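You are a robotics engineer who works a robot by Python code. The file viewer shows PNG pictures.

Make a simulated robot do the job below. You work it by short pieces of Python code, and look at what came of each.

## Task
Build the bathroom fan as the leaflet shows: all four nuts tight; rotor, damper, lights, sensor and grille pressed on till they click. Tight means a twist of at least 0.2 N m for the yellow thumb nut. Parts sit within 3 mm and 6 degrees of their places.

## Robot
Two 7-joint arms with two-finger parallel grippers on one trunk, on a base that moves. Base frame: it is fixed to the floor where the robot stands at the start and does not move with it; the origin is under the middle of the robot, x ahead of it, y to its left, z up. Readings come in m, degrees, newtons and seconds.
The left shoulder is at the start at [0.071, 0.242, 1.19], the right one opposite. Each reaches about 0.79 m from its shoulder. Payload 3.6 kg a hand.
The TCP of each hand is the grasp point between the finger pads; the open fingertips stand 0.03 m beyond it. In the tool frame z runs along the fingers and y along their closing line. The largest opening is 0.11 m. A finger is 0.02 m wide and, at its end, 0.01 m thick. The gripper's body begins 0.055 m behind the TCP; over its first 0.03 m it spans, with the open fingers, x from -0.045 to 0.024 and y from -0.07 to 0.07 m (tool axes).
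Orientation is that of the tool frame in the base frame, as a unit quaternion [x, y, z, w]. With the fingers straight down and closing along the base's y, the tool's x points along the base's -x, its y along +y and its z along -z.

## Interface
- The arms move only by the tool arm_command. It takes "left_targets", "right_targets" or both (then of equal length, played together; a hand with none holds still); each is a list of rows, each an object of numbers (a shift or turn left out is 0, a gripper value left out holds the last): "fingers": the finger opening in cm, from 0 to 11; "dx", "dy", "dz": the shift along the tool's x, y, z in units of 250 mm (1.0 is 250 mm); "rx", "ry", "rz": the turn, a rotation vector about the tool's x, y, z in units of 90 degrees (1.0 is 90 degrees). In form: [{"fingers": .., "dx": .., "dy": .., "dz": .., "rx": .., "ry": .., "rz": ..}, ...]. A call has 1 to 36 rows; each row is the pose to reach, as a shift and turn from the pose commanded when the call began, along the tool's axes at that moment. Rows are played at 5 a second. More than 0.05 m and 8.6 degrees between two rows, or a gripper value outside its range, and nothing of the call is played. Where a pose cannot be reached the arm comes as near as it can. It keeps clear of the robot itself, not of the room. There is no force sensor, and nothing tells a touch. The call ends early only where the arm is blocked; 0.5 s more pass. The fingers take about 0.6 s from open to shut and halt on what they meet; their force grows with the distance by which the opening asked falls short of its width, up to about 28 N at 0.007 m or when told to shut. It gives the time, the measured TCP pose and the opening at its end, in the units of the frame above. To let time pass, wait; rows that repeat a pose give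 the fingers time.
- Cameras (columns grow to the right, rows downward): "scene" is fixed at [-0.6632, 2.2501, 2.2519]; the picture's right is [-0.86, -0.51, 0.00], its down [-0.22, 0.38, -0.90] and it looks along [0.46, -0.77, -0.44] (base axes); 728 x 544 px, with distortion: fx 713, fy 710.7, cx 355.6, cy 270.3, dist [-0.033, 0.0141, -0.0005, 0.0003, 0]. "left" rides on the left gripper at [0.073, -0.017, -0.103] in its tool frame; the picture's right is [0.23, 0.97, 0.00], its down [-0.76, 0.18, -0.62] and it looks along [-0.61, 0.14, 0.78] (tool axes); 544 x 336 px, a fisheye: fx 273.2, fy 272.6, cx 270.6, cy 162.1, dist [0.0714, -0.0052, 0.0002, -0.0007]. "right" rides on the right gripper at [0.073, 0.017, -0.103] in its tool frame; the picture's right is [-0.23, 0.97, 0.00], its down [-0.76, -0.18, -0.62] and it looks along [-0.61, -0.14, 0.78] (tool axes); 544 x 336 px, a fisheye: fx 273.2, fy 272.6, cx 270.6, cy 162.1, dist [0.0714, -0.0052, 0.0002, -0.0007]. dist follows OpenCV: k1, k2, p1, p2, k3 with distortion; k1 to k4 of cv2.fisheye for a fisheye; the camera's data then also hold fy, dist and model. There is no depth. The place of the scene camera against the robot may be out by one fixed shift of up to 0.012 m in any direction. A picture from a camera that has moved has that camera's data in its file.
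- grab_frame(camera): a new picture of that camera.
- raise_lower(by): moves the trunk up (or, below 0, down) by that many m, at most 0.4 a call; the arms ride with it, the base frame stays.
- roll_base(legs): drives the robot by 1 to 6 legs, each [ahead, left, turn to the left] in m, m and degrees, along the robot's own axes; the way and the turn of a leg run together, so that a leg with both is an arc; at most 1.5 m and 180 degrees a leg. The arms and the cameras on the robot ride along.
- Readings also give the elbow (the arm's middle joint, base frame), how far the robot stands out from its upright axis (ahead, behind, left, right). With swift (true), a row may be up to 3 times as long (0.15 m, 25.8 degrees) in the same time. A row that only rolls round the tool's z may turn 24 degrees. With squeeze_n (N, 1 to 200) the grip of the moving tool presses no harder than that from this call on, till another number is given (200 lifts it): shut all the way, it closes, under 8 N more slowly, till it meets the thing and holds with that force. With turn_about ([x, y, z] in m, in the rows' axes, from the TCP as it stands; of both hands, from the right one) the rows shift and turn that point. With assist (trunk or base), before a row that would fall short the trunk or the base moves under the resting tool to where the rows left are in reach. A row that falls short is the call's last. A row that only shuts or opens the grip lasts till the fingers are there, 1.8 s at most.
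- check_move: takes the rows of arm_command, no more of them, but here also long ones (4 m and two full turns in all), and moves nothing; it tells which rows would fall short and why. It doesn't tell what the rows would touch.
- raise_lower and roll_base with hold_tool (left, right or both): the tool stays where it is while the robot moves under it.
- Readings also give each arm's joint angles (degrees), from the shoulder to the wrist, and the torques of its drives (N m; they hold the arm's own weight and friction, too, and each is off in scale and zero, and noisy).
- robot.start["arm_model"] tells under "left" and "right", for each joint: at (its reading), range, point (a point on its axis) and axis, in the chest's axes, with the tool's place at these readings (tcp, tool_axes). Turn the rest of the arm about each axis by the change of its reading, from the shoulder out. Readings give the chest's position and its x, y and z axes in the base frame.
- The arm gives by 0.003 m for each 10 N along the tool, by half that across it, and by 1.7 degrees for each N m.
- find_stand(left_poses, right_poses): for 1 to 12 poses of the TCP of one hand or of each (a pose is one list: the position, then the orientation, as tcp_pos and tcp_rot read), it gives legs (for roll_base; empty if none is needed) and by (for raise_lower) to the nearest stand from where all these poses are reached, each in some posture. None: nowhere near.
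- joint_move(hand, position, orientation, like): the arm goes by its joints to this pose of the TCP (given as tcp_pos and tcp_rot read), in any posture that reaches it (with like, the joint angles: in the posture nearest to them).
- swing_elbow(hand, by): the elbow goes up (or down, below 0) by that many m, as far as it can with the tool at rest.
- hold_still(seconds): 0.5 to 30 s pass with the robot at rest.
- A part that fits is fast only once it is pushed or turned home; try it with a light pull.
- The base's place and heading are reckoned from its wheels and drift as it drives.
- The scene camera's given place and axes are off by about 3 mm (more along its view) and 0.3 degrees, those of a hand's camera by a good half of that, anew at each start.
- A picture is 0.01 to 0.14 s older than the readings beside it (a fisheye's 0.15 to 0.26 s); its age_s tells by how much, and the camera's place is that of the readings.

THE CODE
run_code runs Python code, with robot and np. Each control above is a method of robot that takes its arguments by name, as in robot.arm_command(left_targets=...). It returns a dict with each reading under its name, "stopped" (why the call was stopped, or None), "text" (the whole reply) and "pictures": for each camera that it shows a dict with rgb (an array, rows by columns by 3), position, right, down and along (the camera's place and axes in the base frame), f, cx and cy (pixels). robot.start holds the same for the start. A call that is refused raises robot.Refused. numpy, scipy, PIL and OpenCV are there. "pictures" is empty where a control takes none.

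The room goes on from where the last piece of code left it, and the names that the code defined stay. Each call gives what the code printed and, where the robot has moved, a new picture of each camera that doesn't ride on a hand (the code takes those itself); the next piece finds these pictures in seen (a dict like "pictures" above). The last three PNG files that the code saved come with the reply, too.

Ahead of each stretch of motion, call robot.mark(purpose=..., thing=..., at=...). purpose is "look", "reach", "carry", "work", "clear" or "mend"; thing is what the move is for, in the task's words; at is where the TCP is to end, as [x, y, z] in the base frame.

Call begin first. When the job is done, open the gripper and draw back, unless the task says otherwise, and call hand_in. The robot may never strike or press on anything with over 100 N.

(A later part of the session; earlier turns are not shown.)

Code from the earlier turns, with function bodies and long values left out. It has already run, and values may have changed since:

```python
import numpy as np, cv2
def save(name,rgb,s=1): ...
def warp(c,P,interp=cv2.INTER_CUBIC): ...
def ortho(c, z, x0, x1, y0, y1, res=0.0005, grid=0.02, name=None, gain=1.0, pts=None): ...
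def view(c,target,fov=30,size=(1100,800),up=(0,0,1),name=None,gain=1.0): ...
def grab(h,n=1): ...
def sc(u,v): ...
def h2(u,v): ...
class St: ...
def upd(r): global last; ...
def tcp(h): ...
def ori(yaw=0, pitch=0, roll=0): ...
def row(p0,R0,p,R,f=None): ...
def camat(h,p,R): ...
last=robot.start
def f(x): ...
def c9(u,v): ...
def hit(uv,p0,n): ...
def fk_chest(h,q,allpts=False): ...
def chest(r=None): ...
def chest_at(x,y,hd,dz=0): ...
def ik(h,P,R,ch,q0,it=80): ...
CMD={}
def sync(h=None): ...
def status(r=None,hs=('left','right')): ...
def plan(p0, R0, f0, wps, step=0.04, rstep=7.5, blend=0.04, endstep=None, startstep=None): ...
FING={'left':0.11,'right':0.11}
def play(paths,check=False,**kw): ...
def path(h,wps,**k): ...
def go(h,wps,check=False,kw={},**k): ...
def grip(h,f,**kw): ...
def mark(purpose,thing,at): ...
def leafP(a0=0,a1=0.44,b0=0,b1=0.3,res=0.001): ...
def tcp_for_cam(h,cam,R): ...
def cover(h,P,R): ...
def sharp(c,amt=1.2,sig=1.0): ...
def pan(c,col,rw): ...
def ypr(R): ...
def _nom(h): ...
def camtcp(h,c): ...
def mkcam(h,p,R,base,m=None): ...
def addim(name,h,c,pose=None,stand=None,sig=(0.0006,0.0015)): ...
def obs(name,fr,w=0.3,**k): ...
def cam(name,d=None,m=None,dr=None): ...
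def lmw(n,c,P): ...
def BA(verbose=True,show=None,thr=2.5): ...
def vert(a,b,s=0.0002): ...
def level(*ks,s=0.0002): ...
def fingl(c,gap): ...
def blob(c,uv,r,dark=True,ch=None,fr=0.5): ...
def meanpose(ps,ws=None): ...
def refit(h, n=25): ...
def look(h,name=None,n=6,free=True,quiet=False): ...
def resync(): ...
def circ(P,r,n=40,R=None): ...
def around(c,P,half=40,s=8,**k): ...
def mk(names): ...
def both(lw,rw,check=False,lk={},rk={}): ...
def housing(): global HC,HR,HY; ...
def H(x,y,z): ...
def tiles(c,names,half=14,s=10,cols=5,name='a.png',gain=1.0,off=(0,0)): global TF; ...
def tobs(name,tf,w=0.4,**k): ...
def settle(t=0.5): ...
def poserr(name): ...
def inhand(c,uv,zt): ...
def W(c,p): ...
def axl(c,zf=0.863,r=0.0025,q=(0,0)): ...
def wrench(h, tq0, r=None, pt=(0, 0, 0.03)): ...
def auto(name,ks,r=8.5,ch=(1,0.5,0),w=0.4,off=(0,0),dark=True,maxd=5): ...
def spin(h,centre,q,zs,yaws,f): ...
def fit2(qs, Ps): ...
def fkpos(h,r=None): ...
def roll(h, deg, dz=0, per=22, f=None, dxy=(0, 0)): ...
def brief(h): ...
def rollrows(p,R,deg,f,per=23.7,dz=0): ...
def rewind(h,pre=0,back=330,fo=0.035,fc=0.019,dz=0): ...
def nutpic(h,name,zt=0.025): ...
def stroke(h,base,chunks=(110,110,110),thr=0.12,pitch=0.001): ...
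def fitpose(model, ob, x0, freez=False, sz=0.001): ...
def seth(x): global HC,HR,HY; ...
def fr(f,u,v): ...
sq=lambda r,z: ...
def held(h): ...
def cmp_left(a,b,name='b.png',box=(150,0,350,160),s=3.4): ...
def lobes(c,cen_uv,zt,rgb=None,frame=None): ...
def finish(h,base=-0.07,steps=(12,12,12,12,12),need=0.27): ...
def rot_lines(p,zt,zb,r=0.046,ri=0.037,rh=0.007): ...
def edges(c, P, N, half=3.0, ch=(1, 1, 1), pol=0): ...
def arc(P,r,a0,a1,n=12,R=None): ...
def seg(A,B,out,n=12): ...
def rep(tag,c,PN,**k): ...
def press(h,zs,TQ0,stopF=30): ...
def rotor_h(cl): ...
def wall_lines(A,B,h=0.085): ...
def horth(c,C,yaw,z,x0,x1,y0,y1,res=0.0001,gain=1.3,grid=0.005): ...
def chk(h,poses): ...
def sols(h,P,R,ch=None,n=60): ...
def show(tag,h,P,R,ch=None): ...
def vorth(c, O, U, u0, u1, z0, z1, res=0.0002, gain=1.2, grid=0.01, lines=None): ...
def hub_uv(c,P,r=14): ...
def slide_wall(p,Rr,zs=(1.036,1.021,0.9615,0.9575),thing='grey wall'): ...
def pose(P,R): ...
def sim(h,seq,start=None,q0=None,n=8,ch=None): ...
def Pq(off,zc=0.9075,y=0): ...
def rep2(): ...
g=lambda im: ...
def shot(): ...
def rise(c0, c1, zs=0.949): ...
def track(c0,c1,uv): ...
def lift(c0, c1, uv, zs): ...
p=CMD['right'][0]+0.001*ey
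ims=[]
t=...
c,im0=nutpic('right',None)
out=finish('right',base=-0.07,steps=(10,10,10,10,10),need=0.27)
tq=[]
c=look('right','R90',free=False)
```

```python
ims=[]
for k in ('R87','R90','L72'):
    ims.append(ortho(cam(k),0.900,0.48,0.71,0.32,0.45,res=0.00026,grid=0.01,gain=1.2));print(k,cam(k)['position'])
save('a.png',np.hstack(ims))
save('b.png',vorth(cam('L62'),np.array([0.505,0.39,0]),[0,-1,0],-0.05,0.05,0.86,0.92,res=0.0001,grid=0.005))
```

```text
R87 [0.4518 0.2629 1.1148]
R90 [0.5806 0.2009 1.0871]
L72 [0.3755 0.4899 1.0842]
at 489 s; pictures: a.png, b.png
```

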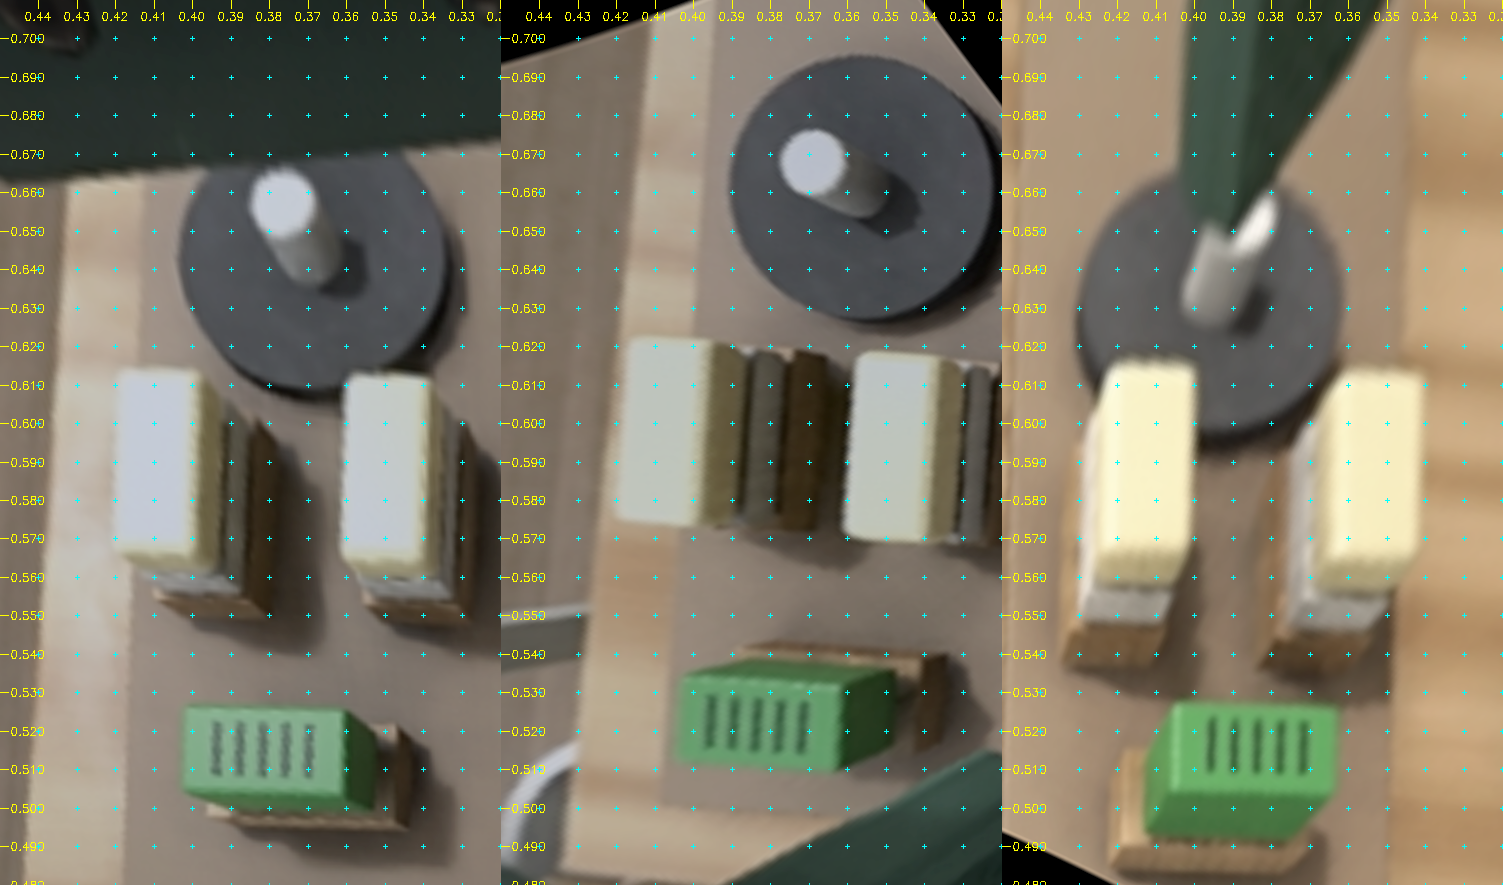

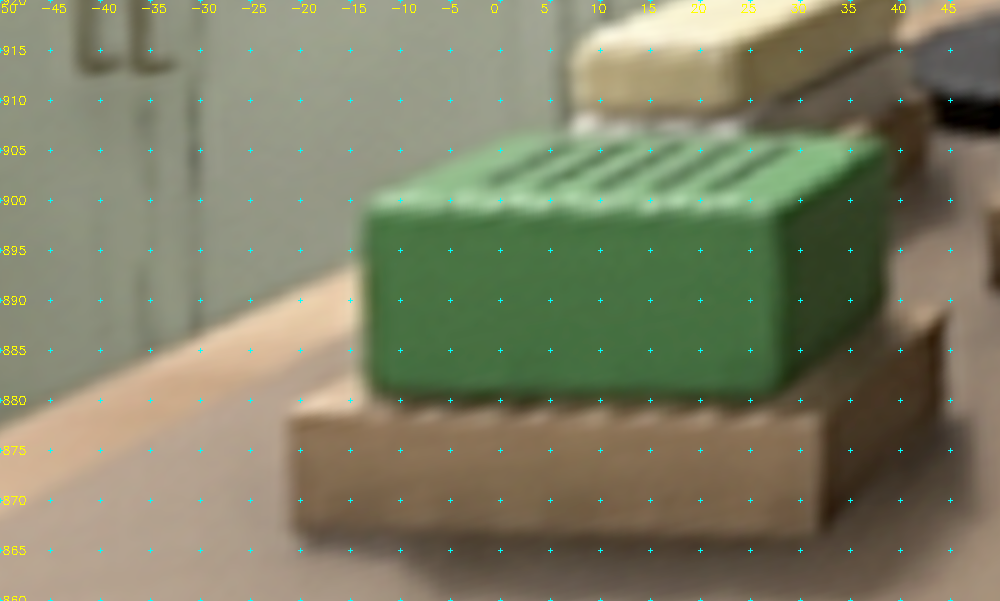

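```python
pc,Rc=CMD['right'];pc=pc.copy()
Rpark=(H(0.0,-0.215,1.025),ori(HY+90,33))
SN=np.array([0.5165,0.383,0]);R0=ori(-1.7)
rw=[(pc+[0,0,0.045],Rc,0.04),(H(-0.05,-0.05,1.045),ori(120,10),0.07),(*Rpark,0.10)]
lw=[(SN+[-0.01,0.015,1.0],ori(-12,8),0.065),(SN+[0,0,0.95],R0,0.062)]
sim('right',rw);sim('left',lw+[(SN+[0,0,0.914],R0),(H(-0.068,0,1.03),ori(HY)),(H(-0.068,0,0.995),ori(HY)),(H(0,-0.068,0.995),ori(HY)),(H(0,0.068,0.995),ori(HY))])
mark('clear','yellow nut',Rpark[0])
grip('right',0.04)
pr_=path('right',rw,step=0.035,blend=0.025);pl_=path('left',lw,step=0.025,blend=0.02,endstep=0.012)
n=max(len(pr_),len(pl_)+5);pl_=[(*CMD['left'],FING['left'])]*(n-len(pl_))+list(pl_);pr_=list(pr_)+[pr_[-1]]*(n-len(pr_));print(n)
mark('reach','green sensor',SN+[0,0,0.95])
play({'left':pl_,'right':pr_});settle();status()
c=look('right','R91');cl=look('left','L91')
save('a.png',cl['rgb'],2);save('b.png',horth(cl,SN,-1.7,0.8995,-0.04,0.04,-0.04,0.04,res=0.00012));save('c.png',c['rgb'][::-1,::-1].copy(),2)
print(cl['tp']-SN)
```

```text
[0.524 0.249 1.03 ] [  86.  -19. -100.   58. -121.   96.   76.] err 0.0000 turn 0 elbow [ 0.44 -0.02  1.27]
[0.531 0.115 1.045] [  83.   12.  -91.   89. -122.   95.  109.] err 0.0000 turn 34 elbow [ 0.46 -0.19  1.25]
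[ 0.55  -0.056  1.025] [  59.   51.  -70.  109. -117.   70.  132.] err 0.0000 turn 46 elbow [ 0.34 -0.38  1.2 ]
[0.506 0.398 1.   ] [  30.   57.  -37.  118.   94. -112.   68.] err 0.0000 turn 39 elbow [0.26 0.58 1.16]
[0.516 0.383 0.95 ] [  33.   49.  -43.  107.   94. -117.   78.] err 0.0002 turn 13 elbow [0.28 0.55 1.13]
[0.516 0.383 0.914] [  30.   46.  -43.  102.   87. -111.   72.] err 0.0001 turn 0 elbow [0.27 0.54 1.12]
[0.523 0.168 1.03 ] [  58.   22.  -64.  105.  111. -137.  111.] err 0.0000 turn 9 elbow [0.4  0.42 1.15]
[0.523 0.168 0.995] [  52.   21.  -62.  102.  103. -134.  106.] err 0.0001 turn 0 elbow [0.39 0.42 1.12]
[0.577 0.089 0.995] [  56.    3.  -60.   78.   94. -131.   96.] err 0.0000 turn 0 elbow [0.41 0.32 1.14]
[0.602 0.222 0.995] [  53.   21.  -53.   86.   98. -131.   85.] err 0.0000 turn 0 elbow [0.39 0.42 1.13]
14
t 493.7 stopped: None
left [0.5156 0.381  0.9497] yaw/pitch/roll [-1.49 -0.12 -0.23] gap 0.0624 q [33.5, 49.3, -43.8, 107.1, 94.1, -116.2, 78.0] tq [11.02, 5.28, 5.63, 4.1, 0.06, 0.09, 0.08] elbow [0.2816, 0.5499, 1.1361]
right [ 0.5509 -0.0546  1.0251] yaw/pitch/roll [79.3  32.92  0.14] gap 0.0995 q [57.8, 50.0, -68.5, 109.0, -118.1, 71.8, 131.8] tq [9.51, 3.4, 7.72, 2.07, 0.19, -0.17, -0.09] elbow [0.3426, -0.3751, 1.1949]
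right R91 pose [ 0.5504 -0.0556  1.0248] [79.4  32.94  0.07] meas-cmd mm [ 0.7  0.4 -0.2] deg [-0.1  -0.08 -0.17] gap 0.0995
left L91 pose [0.5159 0.3819 0.9504] [-1.63 -0.03 -0.1 ] meas-cmd mm [-1.1 -2.1  0.7] deg [0.19 0.04 0.13] gap 0.0624
[-0.0006 -0.0011  0.9504]
at 494 s; pictures: scene, a.png, b.png, c.png
```

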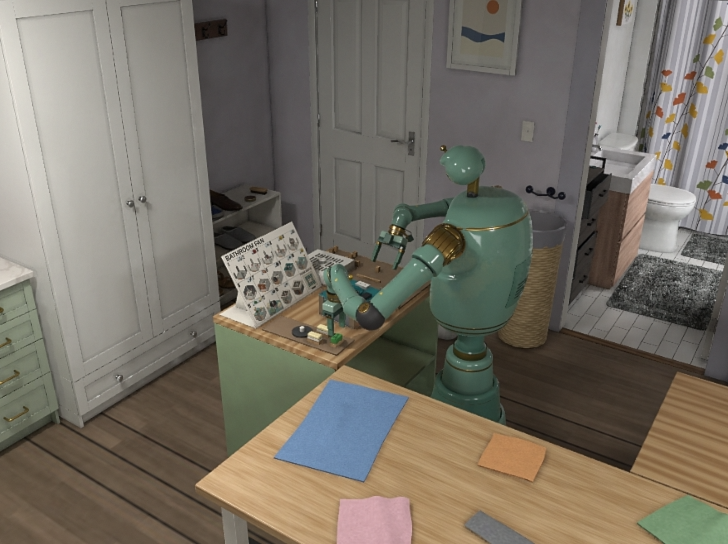

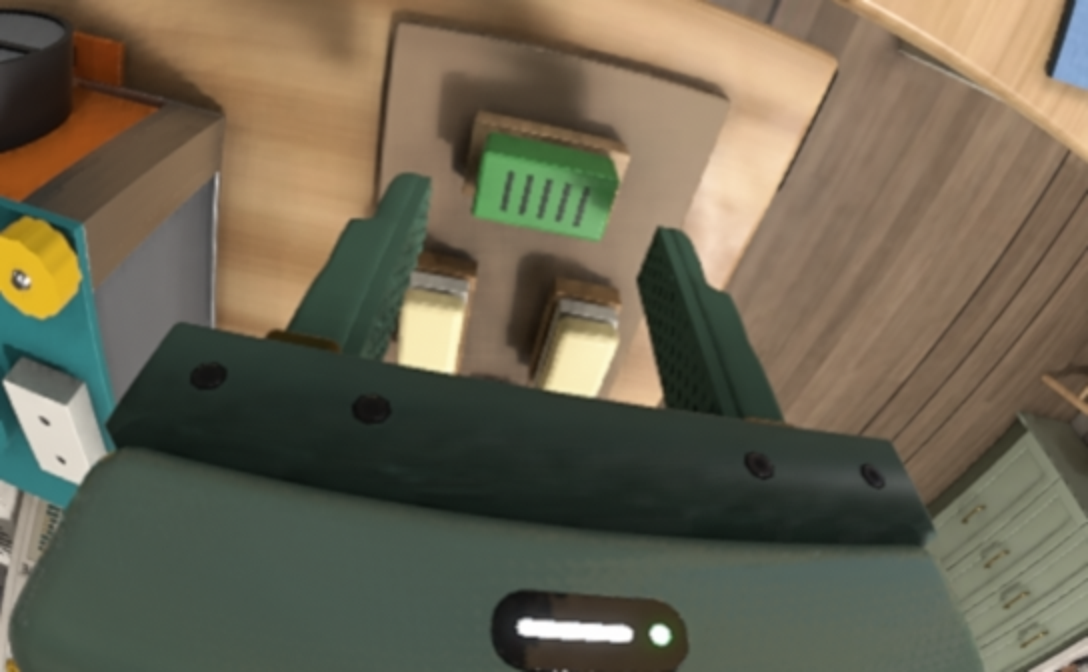

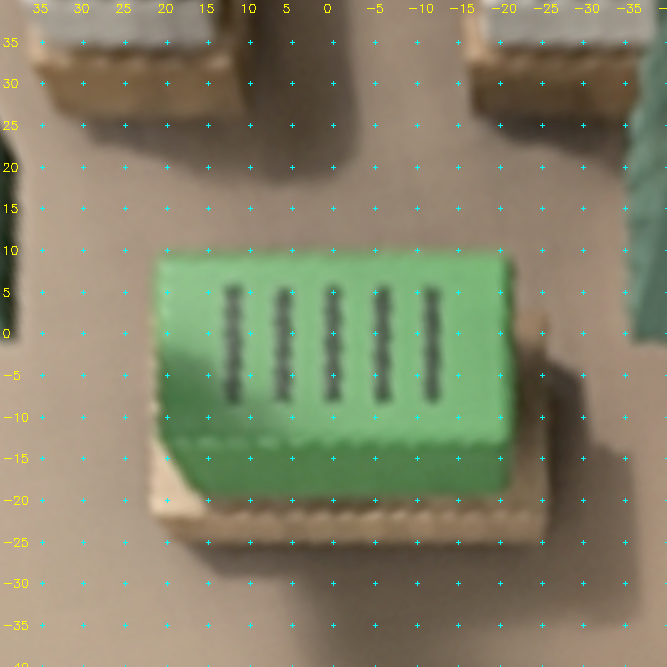

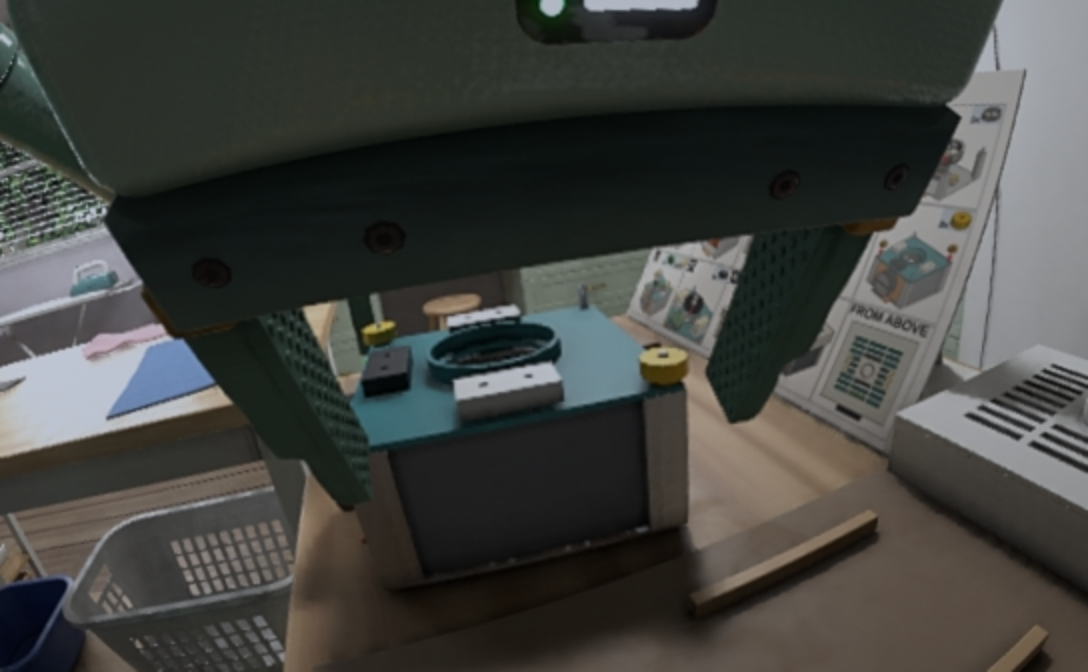

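```python
pg=SN+[-0.0012,0.0006,0.9135]
mark('reach','green sensor',pg)
go('left',[(pg+[0,0,0.018],R0,0.06),(pg,R0,0.056)],step=0.015,blend=0.004,endstep=0.007);brief('left')
grip('left',0.03);settle();brief('left')
cS=look('left','L92');im0=horth(cS,SN,-1.7,0.8995,-0.03,0.03,-0.03,0.03,res=0.0001);print(cS['tp']-SN)
if 0.038<last['left_finger_gap']<0.046:
    Rh=ori(HY);ph=H(-0.068,0,1.028)
    mark('carry','green sensor',ph)
    go('left',[(pg+[0,0,0.04],R0),(pg+[0.002,-0.03,0.125],ori(-4)),(H(-0.068,0.03,1.042),Rh),(ph,Rh)],step=0.03,blend=0.02,endstep=0.008);brief('left')
    settle()
    cl=look('left','L93');c=look('right','R93')
    save('a.png',cl['rgb'],2);save('b.png',np.hstack([im0[:600,:600],horth(cl,HC,HY,0.964,-0.10,-0.04,-0.04,0.04,res=0.0001)[:600]]));save('c.png',c['rgb'][::-1,::-1][110:230,160:360].copy(),5)
    print(HR.inv().apply(cl['tp']-HC),HR.inv().apply(cl['position']-HC))
```

```text
t 495.2 z 0.9133 fk 0.9133 cmd 0.9135 dxy [-1.3  0.7] lag -0.0 q7 72.4 tq [11.29, 5.41, 5.21, 4.73, 0.08, 0.02, 0.16] gap 0.0564
t 496.3 z 0.9133 fk 0.9139 cmd 0.9135 dxy [-1.   0.7] lag -0.0 q7 72.4 tq [10.38, 5.09, 4.88, 4.33, 0.04, 0.08, 0.08] gap 0.043
left L92 pose [0.5149 0.3837 0.9137] [-1.68 -0.09 -0.11] meas-cmd mm [-0.7  0.2  0.3] deg [0.21 0.16 0.04] gap 0.043
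[-0.0016  0.0007  0.9137]
t 499.4 z 1.0276 fk 1.0271 cmd 1.0280 dxy [-0.  -0.7] lag 0.1 q7 110.3 tq [13.93, -0.71, 5.79, 4.08, 0.03, 0.09, 0.1] gap 0.043
left L93 pose [0.5225 0.1679 1.0277] [-10.49   0.06   0.  ] meas-cmd mm [-0.1  0.1 -0.4] deg [-0.03 -0.11  0.13] gap 0.043
right R93 pose [ 0.5505 -0.0556  1.0248] [79.41 32.96  0.05] meas-cmd mm [ 0.7  0.4 -0.2] deg [-0.03 -0.05 -0.1 ] gap 0.0995
[-0.0681 -0.      1.0277] [-0.1408 -0.0163  1.133 ]
at 500 s; pictures: scene, a.png, b.png, c.png
```

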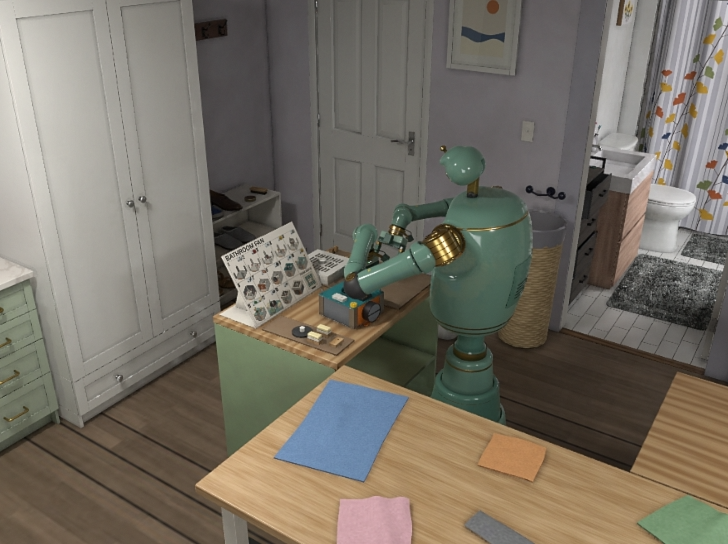

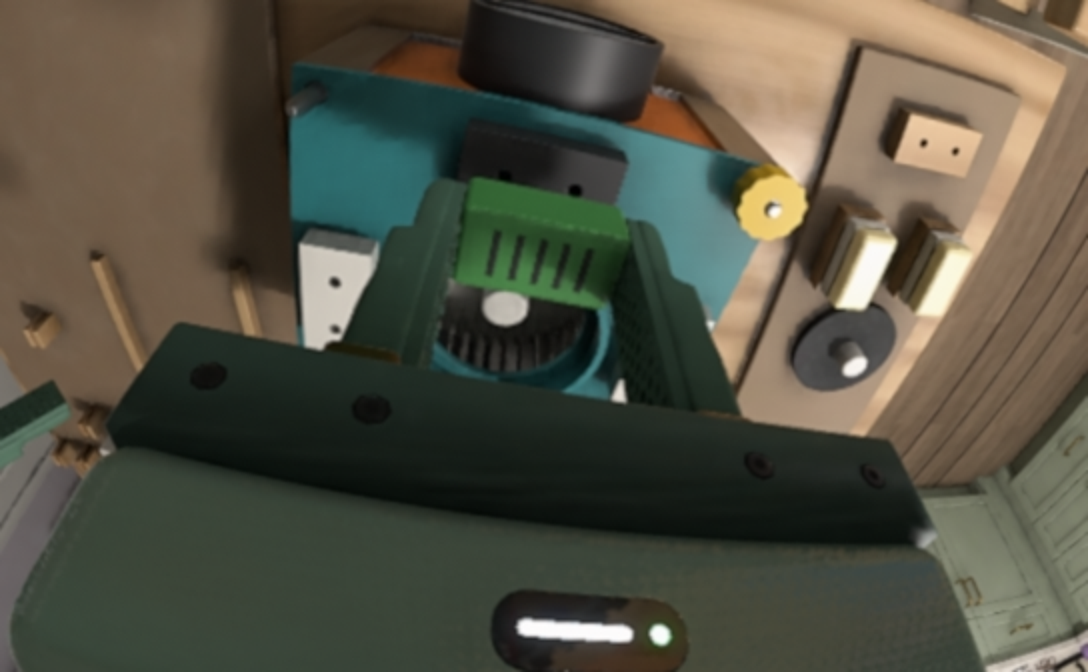

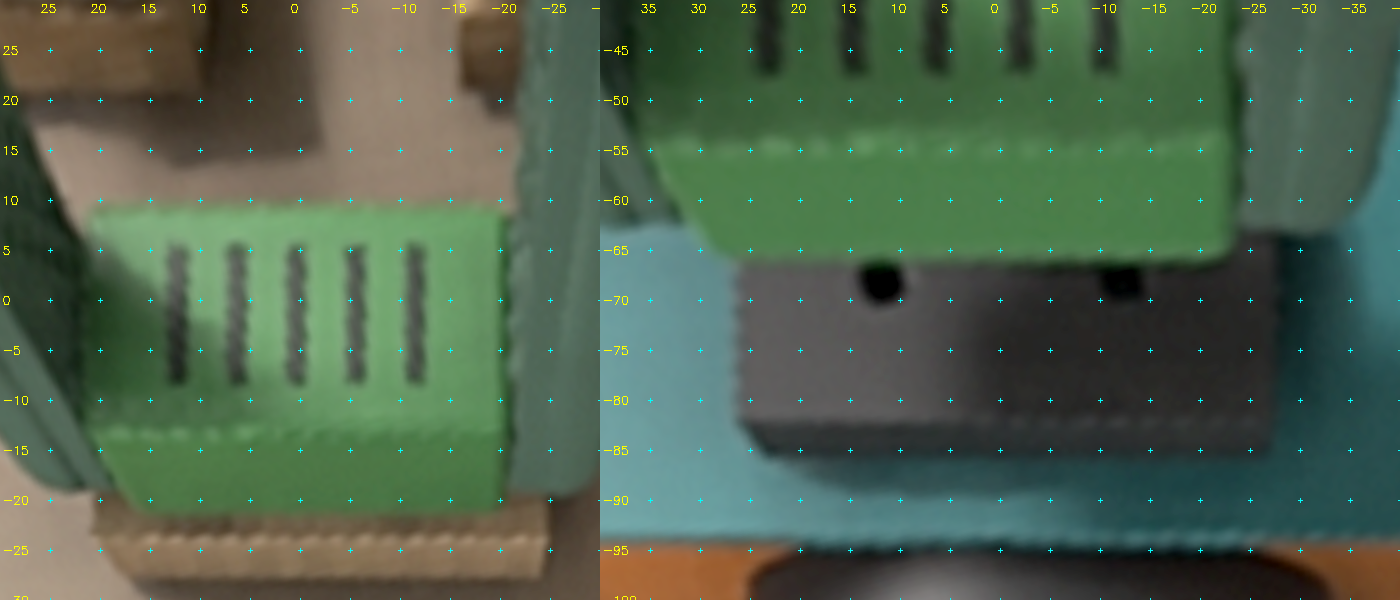

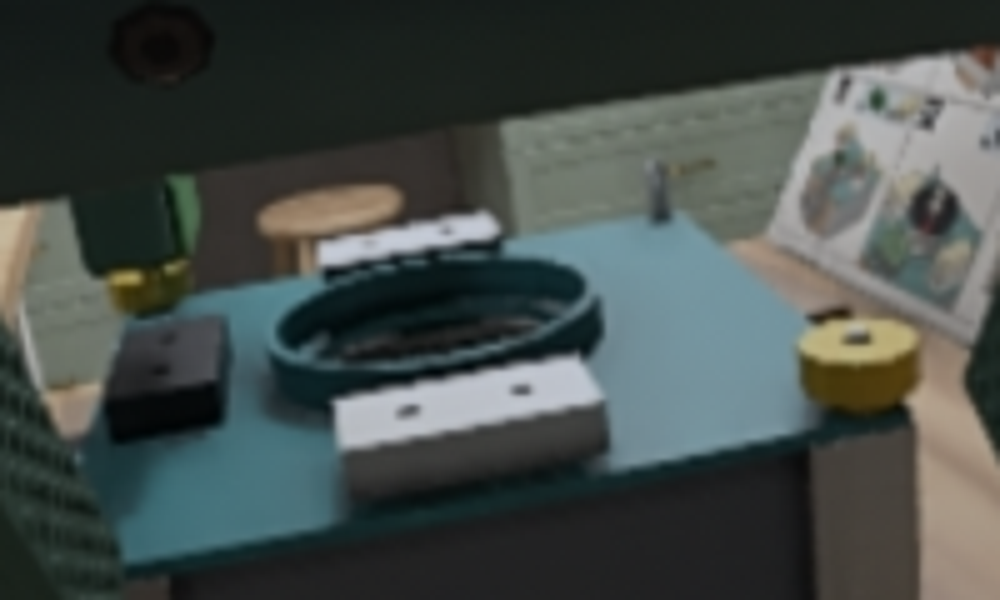

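```python
p=CMD['left'][0].copy()
go('left',[(np.r_[p[:2],1.011],Rh)],step=0.008,endstep=0.004);brief('left');settle()
TQ=last['left_joint torques']
cl=look('left','L94');c=look('right','R94')
save('b.png',horth(cl,HC,HY,0.964,-0.10,-0.04,-0.04,0.04,res=0.0001));save('c.png',c['rgb'][::-1,::-1][130:210,160:260].copy(),8)
print(HR.inv().apply(cl['tp']-HC))
```

```text
t 501.2 z 1.0099 fk 1.0099 cmd 1.0110 dxy [0.6 0. ] lag 0.1 q7 107.9 tq [14.07, -0.8, 5.39, 3.96, 0.07, 0.07, 0.2] gap 0.043
left L94 pose [0.5225 0.1681 1.0107] [-10.5    0.02   0.02] meas-cmd mm [-0.   0.3 -0.5] deg [-0.05 -0.02  0.09] gap 0.043
right R94 pose [ 0.5505 -0.0555  1.0248] [79.42 32.95  0.07] meas-cmd mm [ 0.5  0.3 -0.1] deg [-0.08 -0.1  -0.13] gap 0.0995
[-0.0682  0.0001  1.0107]
at 502 s; pictures: scene, b.png, c.png
```

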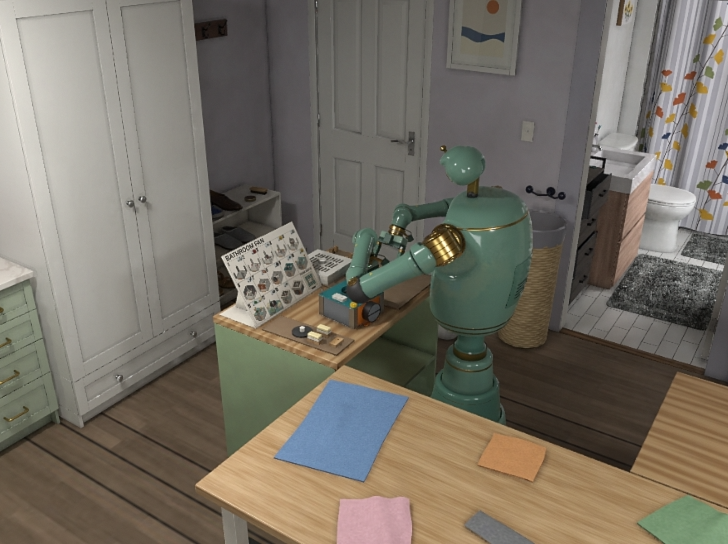

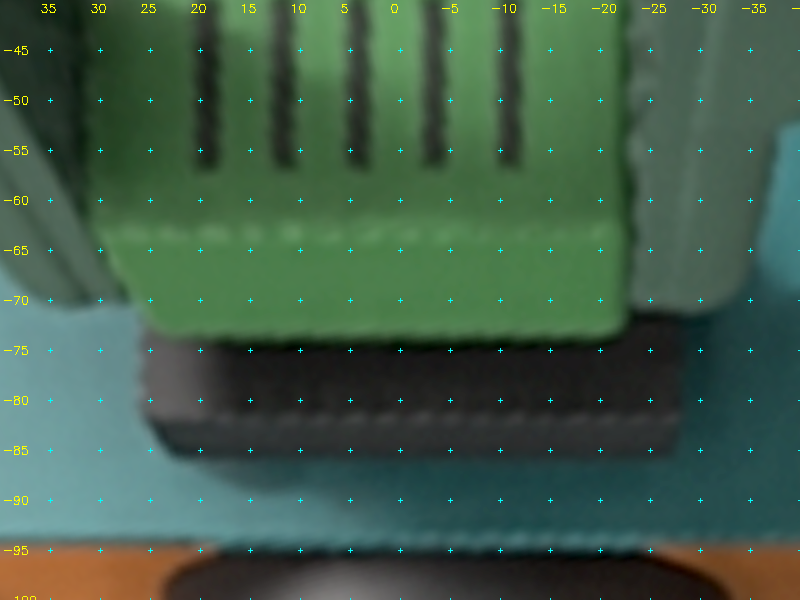

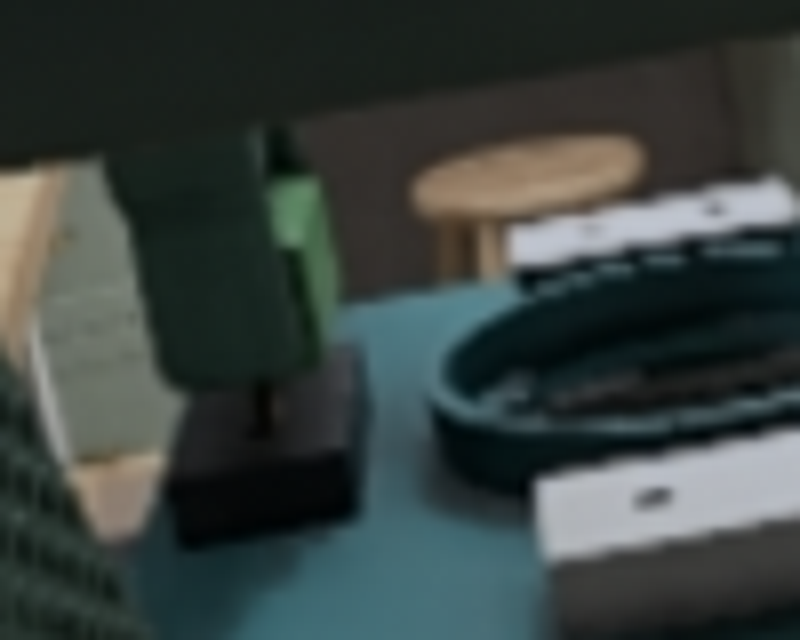

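```python
mark('work','green sensor',np.r_[p[:2],0.998])
press('left',(1.003,),TQ,stopF=5)
if wrench('left',TQ)[2]<4:
    press('left',(0.9975,0.994),TQ,stopF=11)
settle()
cl=look('left','L95',free=False);c=look('right','R95')
print(wrench('left',TQ))
save('a.png',cl['rgb'],2);save('b.png',horth(cl,HC,HY,0.964,-0.10,-0.04,-0.04,0.04,res=0.00014));save('c.png',c['rgb'][::-1,::-1][130:210,160:260].copy(),6)
```

```text
cmd 1.0030 z 1.0023 fk 1.0029 F [-4.   0.   2.4] gap 0.043
cmd 0.9975 z 0.9994 fk 1.0006 F [-4.8  0.8 10.9] gap 0.043
cmd 0.9940 z 0.9994 fk 1.0003 F [-8.   2.9 19.9] gap 0.043
left L95 pose [0.5206 0.167  1.0001] [-10.45  -0.13  -0.12] meas-cmd mm [-1.9 -0.9  6.1] deg [0.14 0.1  0.1 ] gap 0.043
right R95 pose [ 0.5495 -0.0554  1.0251] [79.43 32.96  0.14] meas-cmd mm [-1.3  0.5  0.6] deg [-0.1  -0.18 -0.16] gap 0.0995
[-7.3249  2.309  18.6437]
at 504 s; pictures: scene, a.png, b.png, c.png
```

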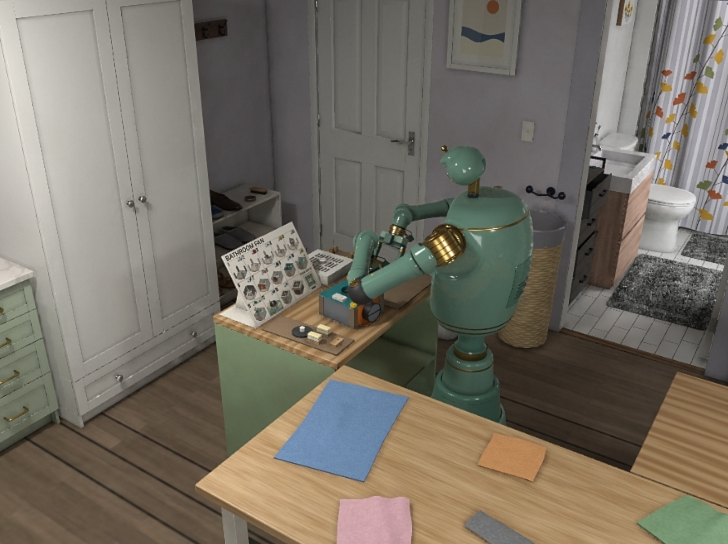

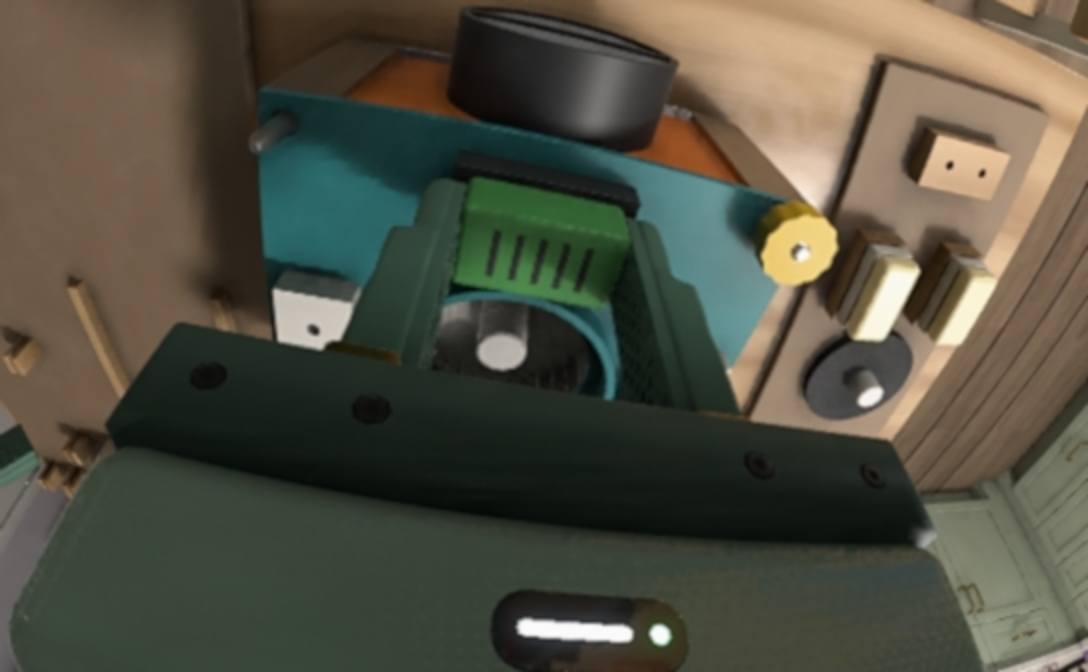

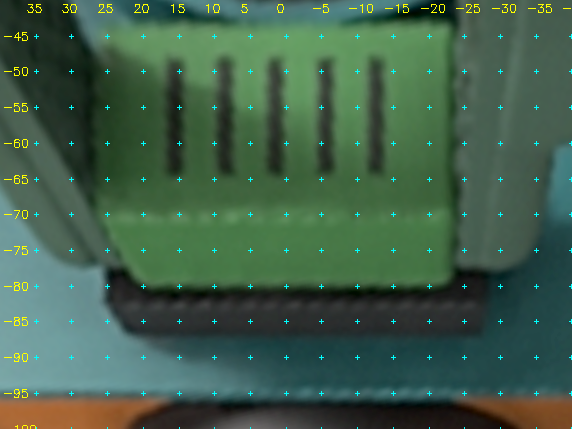

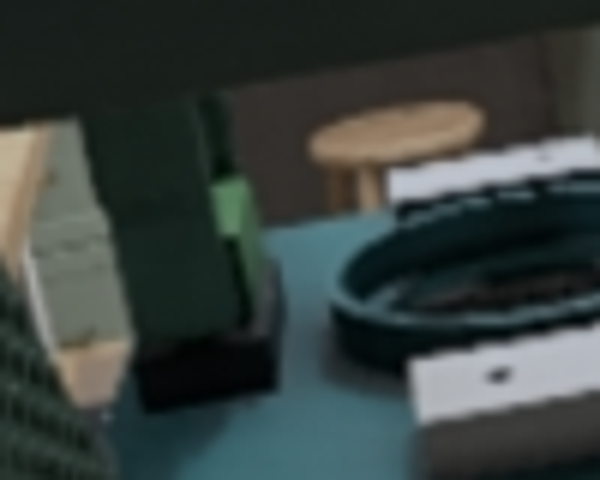

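```python
def pull(h,c0,UV,ZS,zs,TQ,need=-3.2):
    p,R=CMD[h];p=p.copy()
    for z in zs:
        go(h,[(np.r_[p[:2],z],R)],step=0.008);F1=wrench(h,TQ);settle();F2=wrench(h,TQ)
        c1=look(h,None,free=False,quiet=True);L=lift(c0,c1,UV,ZS);print('cmd %.4f'%z,'F',np.round(F1,1),np.round(F2,1),'z',last[h+'_tcp_pos'][2],'rise',L)
        if L[0][2]>0.8: return False
        if (F1[2]+F2[2])/2<need: return True
    return None
UV=[(143,62),(400,126),(474,82),(157,165),(251,176),(132,46)];ZS=[0.952,0.967,0.879,0.964,0.945,0.952]
c0=cl
print(pull('left',c0,UV,ZS,(1.0003,1.0013,1.0023),TQ))
```

```text
cmd 1.0003 F [-3.2  0.  -0.4] [-3.6  0.1  2. ] z 0.9994 rise (array([ 0.01,  0.07, -0.11]), 0.4)
cmd 1.0013 F [-2.4 -0.5 -2.8] [-2.9 -0.4 -1.1] z 0.9994 rise (array([ 0.01,  0.08, -0.09]), 0.41)
cmd 1.0023 F [-2.2 -0.6 -5.3] [-2.7 -1.2 -4. ] z 0.9994 rise (array([ 0.  ,  0.01, -0.02]), 0.15)
True
at 507 s; pictures: scene
```

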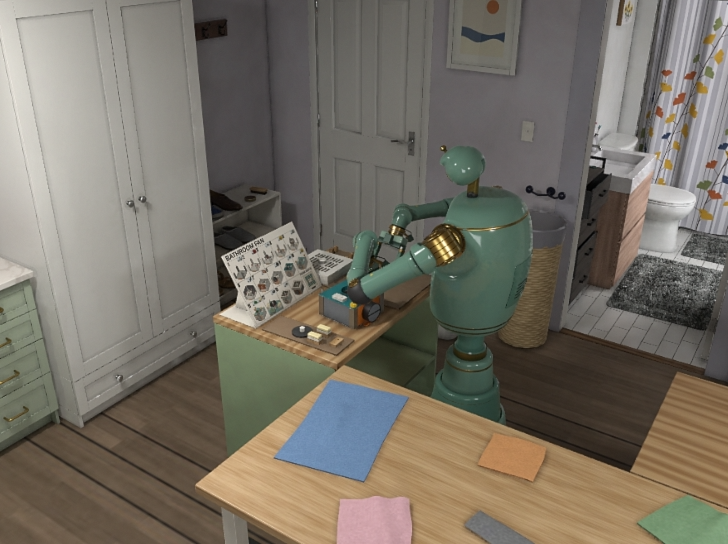

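```python
mark('clear','green sensor',CMD['left'][0]+[0,0,0.04])
c1=look('left',None,free=False,quiet=True);print('before',lift(c0,c1,UV,ZS))
grip('left',0.056);settle()
c1=look('left','L96',free=False);print('after',lift(c0,c1,[UV[i] for i in (0,1,2,4,5)],[ZS[i] for i in (0,1,2,4,5)]),wrench('left',TQ),last['left_tcp_pos'])
save('b.png',horth(c1,HC,HY,0.964,-0.10,-0.04,-0.04,0.04,res=0.00014))
```

```text
before (array([ 0.02, -0.  , -0.  ]), 0.12)
left L96 pose [0.5217 0.1683 1.0025] [-10.37  -0.19  -0.12] meas-cmd mm [-0.8  0.4  0.2] deg [0.15 0.17 0.18] gap 0.0558
after (array([1.3 , 0.5 , 1.45]), 0.34) [0.1552 0.7539 0.9719] [0.5221, 0.1683, 1.0021]
at 508 s; pictures: scene, b.png
```

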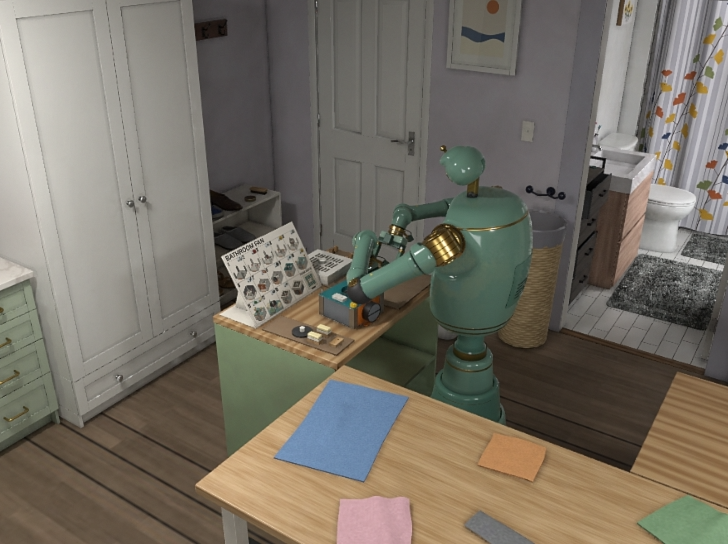

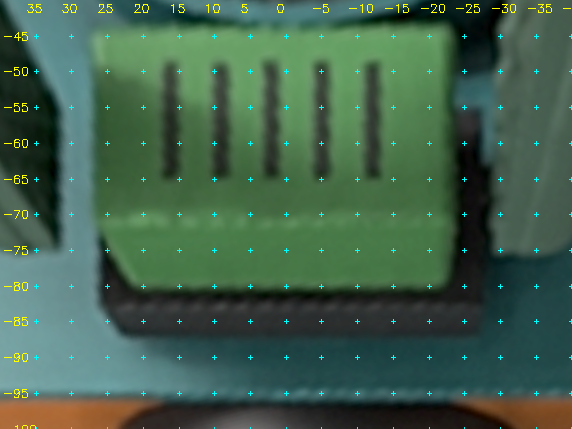

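```python
pc=CMD['left'][0].copy()
LA=np.array([0.5885,0.3525,0]);LB=np.array([0.590,0.411,0])
mark('reach','cream light',LA+[0,0,0.948])
go('left',[(pc+[0,0,0.04],Rh,0.056),(np.array([0.575,0.32,1.035]),R0,0.042),(LA+[0,0,0.985],R0,0.04),(LA+[0,0,0.948],R0,0.04)],step=0.03,blend=0.02,endstep=0.01);brief('left')
settle()
cl=look('left','L97');c=look('right','R97')
save('a.png',cl['rgb'],2);save('b.png',horth(cl,LA,-1.7,0.8995,-0.05,0.04,-0.03,0.09,res=0.00012));save('c.png',c['rgb'][::-1,::-1][130:210,160:260].copy(),6)
print(cl['tp']-LA,cl['position']-LA)
```

```text
t 511.7 z 0.9491 fk 0.9489 cmd 0.9480 dxy [-0.4 -1.7] lag -0.0 q7 74.1 tq [14.17, 2.71, 5.5, 4.41, 0.11, 0.01, 0.13] gap 0.0402
left L97 pose [0.5885 0.3514 0.9486] [-1.67  0.06 -0.03] meas-cmd mm [ 0.1 -2.   1.2] deg [ 0.05 -0.12  0.07] gap 0.0402
right R97 pose [ 0.5506 -0.0551  1.0253] [79.42 32.94  0.07] meas-cmd mm [0.7 1.1 0.8] deg [-0.11 -0.07 -0.1 ] gap 0.0995
[ 0.     -0.0011  0.9486] [-0.0732 -0.0152  1.0539]
at 512 s; pictures: scene, a.png, b.png, c.png
```

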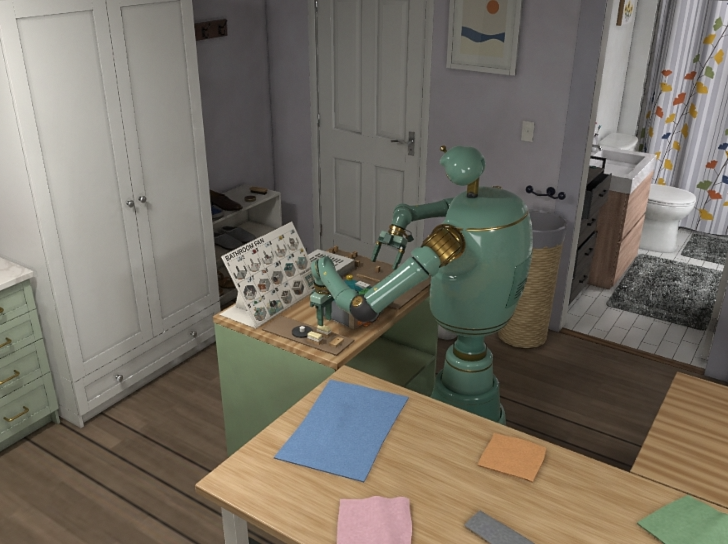

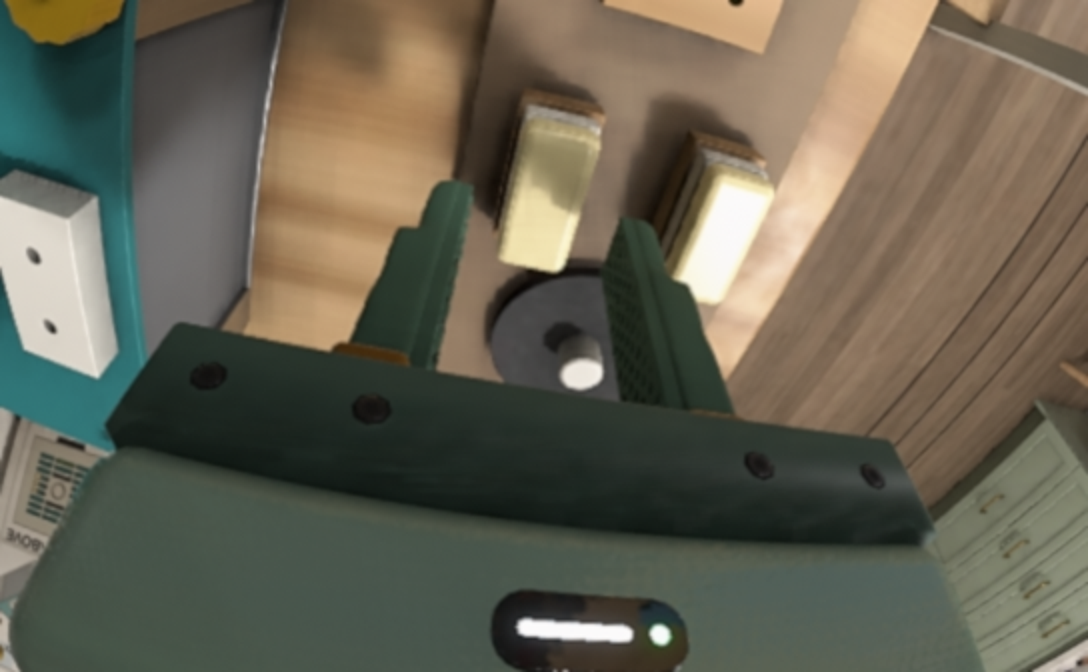

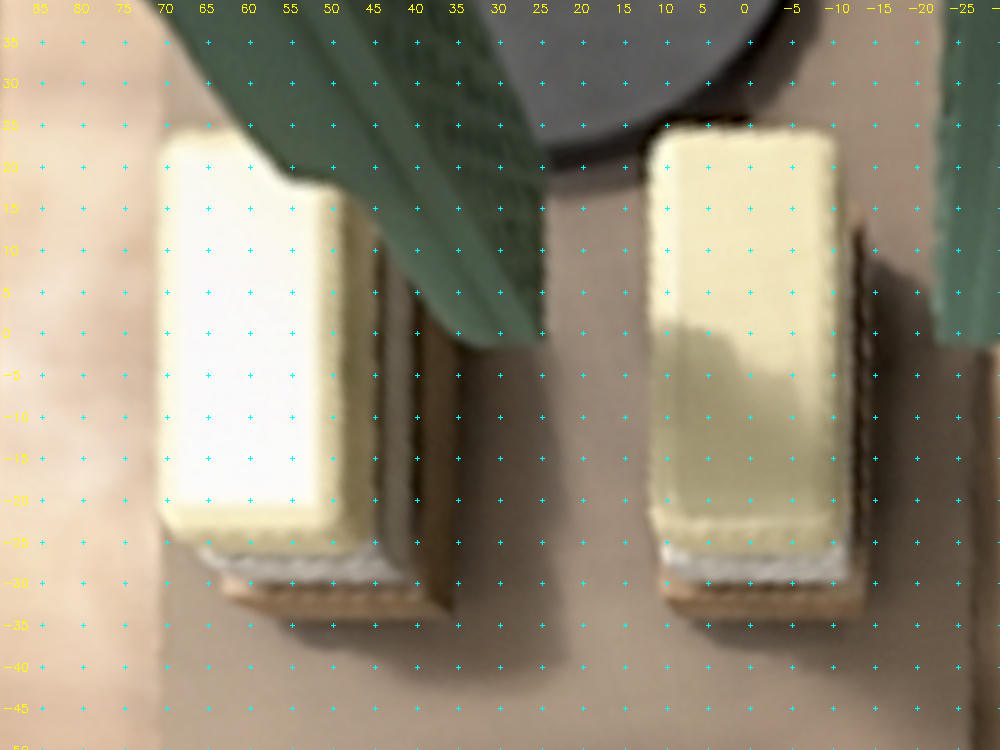

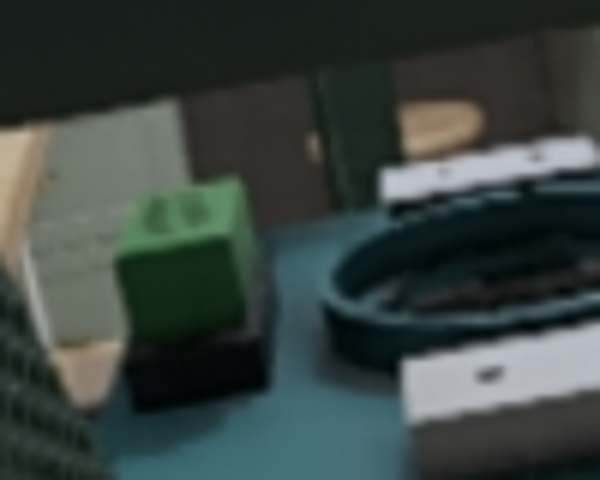

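```python
pg=LA+[0.0004,0.0009,0.9125]
mark('reach','cream light',pg)
go('left',[(pg+[0,0,0.018],R0,0.038),(pg,R0,0.036)],step=0.015,blend=0.004,endstep=0.007);brief('left')
grip('left',0.01);settle();brief('left')
cS=look('left','L98');im0=horth(cS,LA,-1.7,0.8785,-0.04,0.04,-0.03,0.03,res=0.0001);print(cS['tp']-LA)
if 0.018<last['left_finger_gap']<0.026:
    ph=H(0,-0.068,1.026)
    mark('carry','cream light',ph)
    go('left',[(pg+[0,0,0.04],R0),(pg+[0.002,-0.015,0.125],ori(-4)),(H(0,-0.04,1.042),Rh),(ph,Rh)],step=0.03,blend=0.02,endstep=0.008);brief('left')
    settle();status()
    cl=look('left','L99');c=look('right','R99')
    save('a.png',cl['rgb'],2);save('b.png',np.hstack([im0[:800,:600],horth(cl,HC,HY,0.964,-0.04,0.04,-0.10,-0.04,res=0.0001)[:800]]));save('c.png',c['rgb'][::-1,::-1][120:220,190:320].copy(),6)
    print(HR.inv().apply(cl['tp']-HC),HR.inv().apply(cl['position']-HC))
```

```text
t 513.4 z 0.9136 fk 0.9132 cmd 0.9125 dxy [ 1.2 -1. ] lag 0.1 q7 67.4 tq [13.32, 3.08, 4.63, 5.0, -0.02, 0.15, 0.09] gap 0.0359
t 514.5 z 0.9136 fk 0.9135 cmd 0.9125 dxy [1.8 0.8] lag 0.1 q7 67.5 tq [13.77, 2.7, 4.66, 5.09, 0.12, 0.06, 0.1] gap 0.0231
left L98 pose [0.5896 0.3535 0.9134] [-1.69 -0.04 -0.  ] meas-cmd mm [1.5 0.2 1.7] deg [-0.    0.09  0.03] gap 0.0231
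[0.0011 0.001  0.9134]
t 517.9 z 1.0275 fk 1.0270 cmd 1.0260 dxy [ 1.  -0.2] lag 0.1 q7 101.3 tq [15.29, -2.52, 5.35, 4.68, 0.0, 0.16, 0.06] gap 0.0231
t 518.4 stopped: None
left [0.5781 0.0889 1.0276] yaw/pitch/roll [-10.44   0.11  -0.01] gap 0.0231 q [61.2, 4.8, -62.5, 80.9, 102.2, -133.1, 101.3] tq [16.15, -2.53, 5.14, 4.65, 0.09, 0.07, 0.13] elbow [0.4258, 0.3295, 1.1576]
right [ 0.5507 -0.0548  1.0256] yaw/pitch/roll [79.2  32.94  0.11] gap 0.0995 q [57.9, 50.0, -68.5, 109.0, -118.1, 71.9, 131.8] tq [9.36, 4.31, 7.88, 2.14, 0.19, -0.18, -0.08] elbow [0.3425, -0.3767, 1.194]
left L99 pose [0.5772 0.0885 1.0268] [-10.52   0.06   0.03] meas-cmd mm [ 0.4 -0.2  1.3] deg [-0.04 -0.08  0.04] gap 0.0231
right R99 pose [ 0.5506 -0.0551  1.0252] [79.37 32.94  0.06] meas-cmd mm [0.6 0.8 0.7] deg [-0.1  -0.05 -0.17] gap 0.0995
[ 0.0002 -0.068   1.0268] [-0.0725 -0.0842  1.1321]
at 518 s; pictures: scene, a.png, b.png, c.png
```

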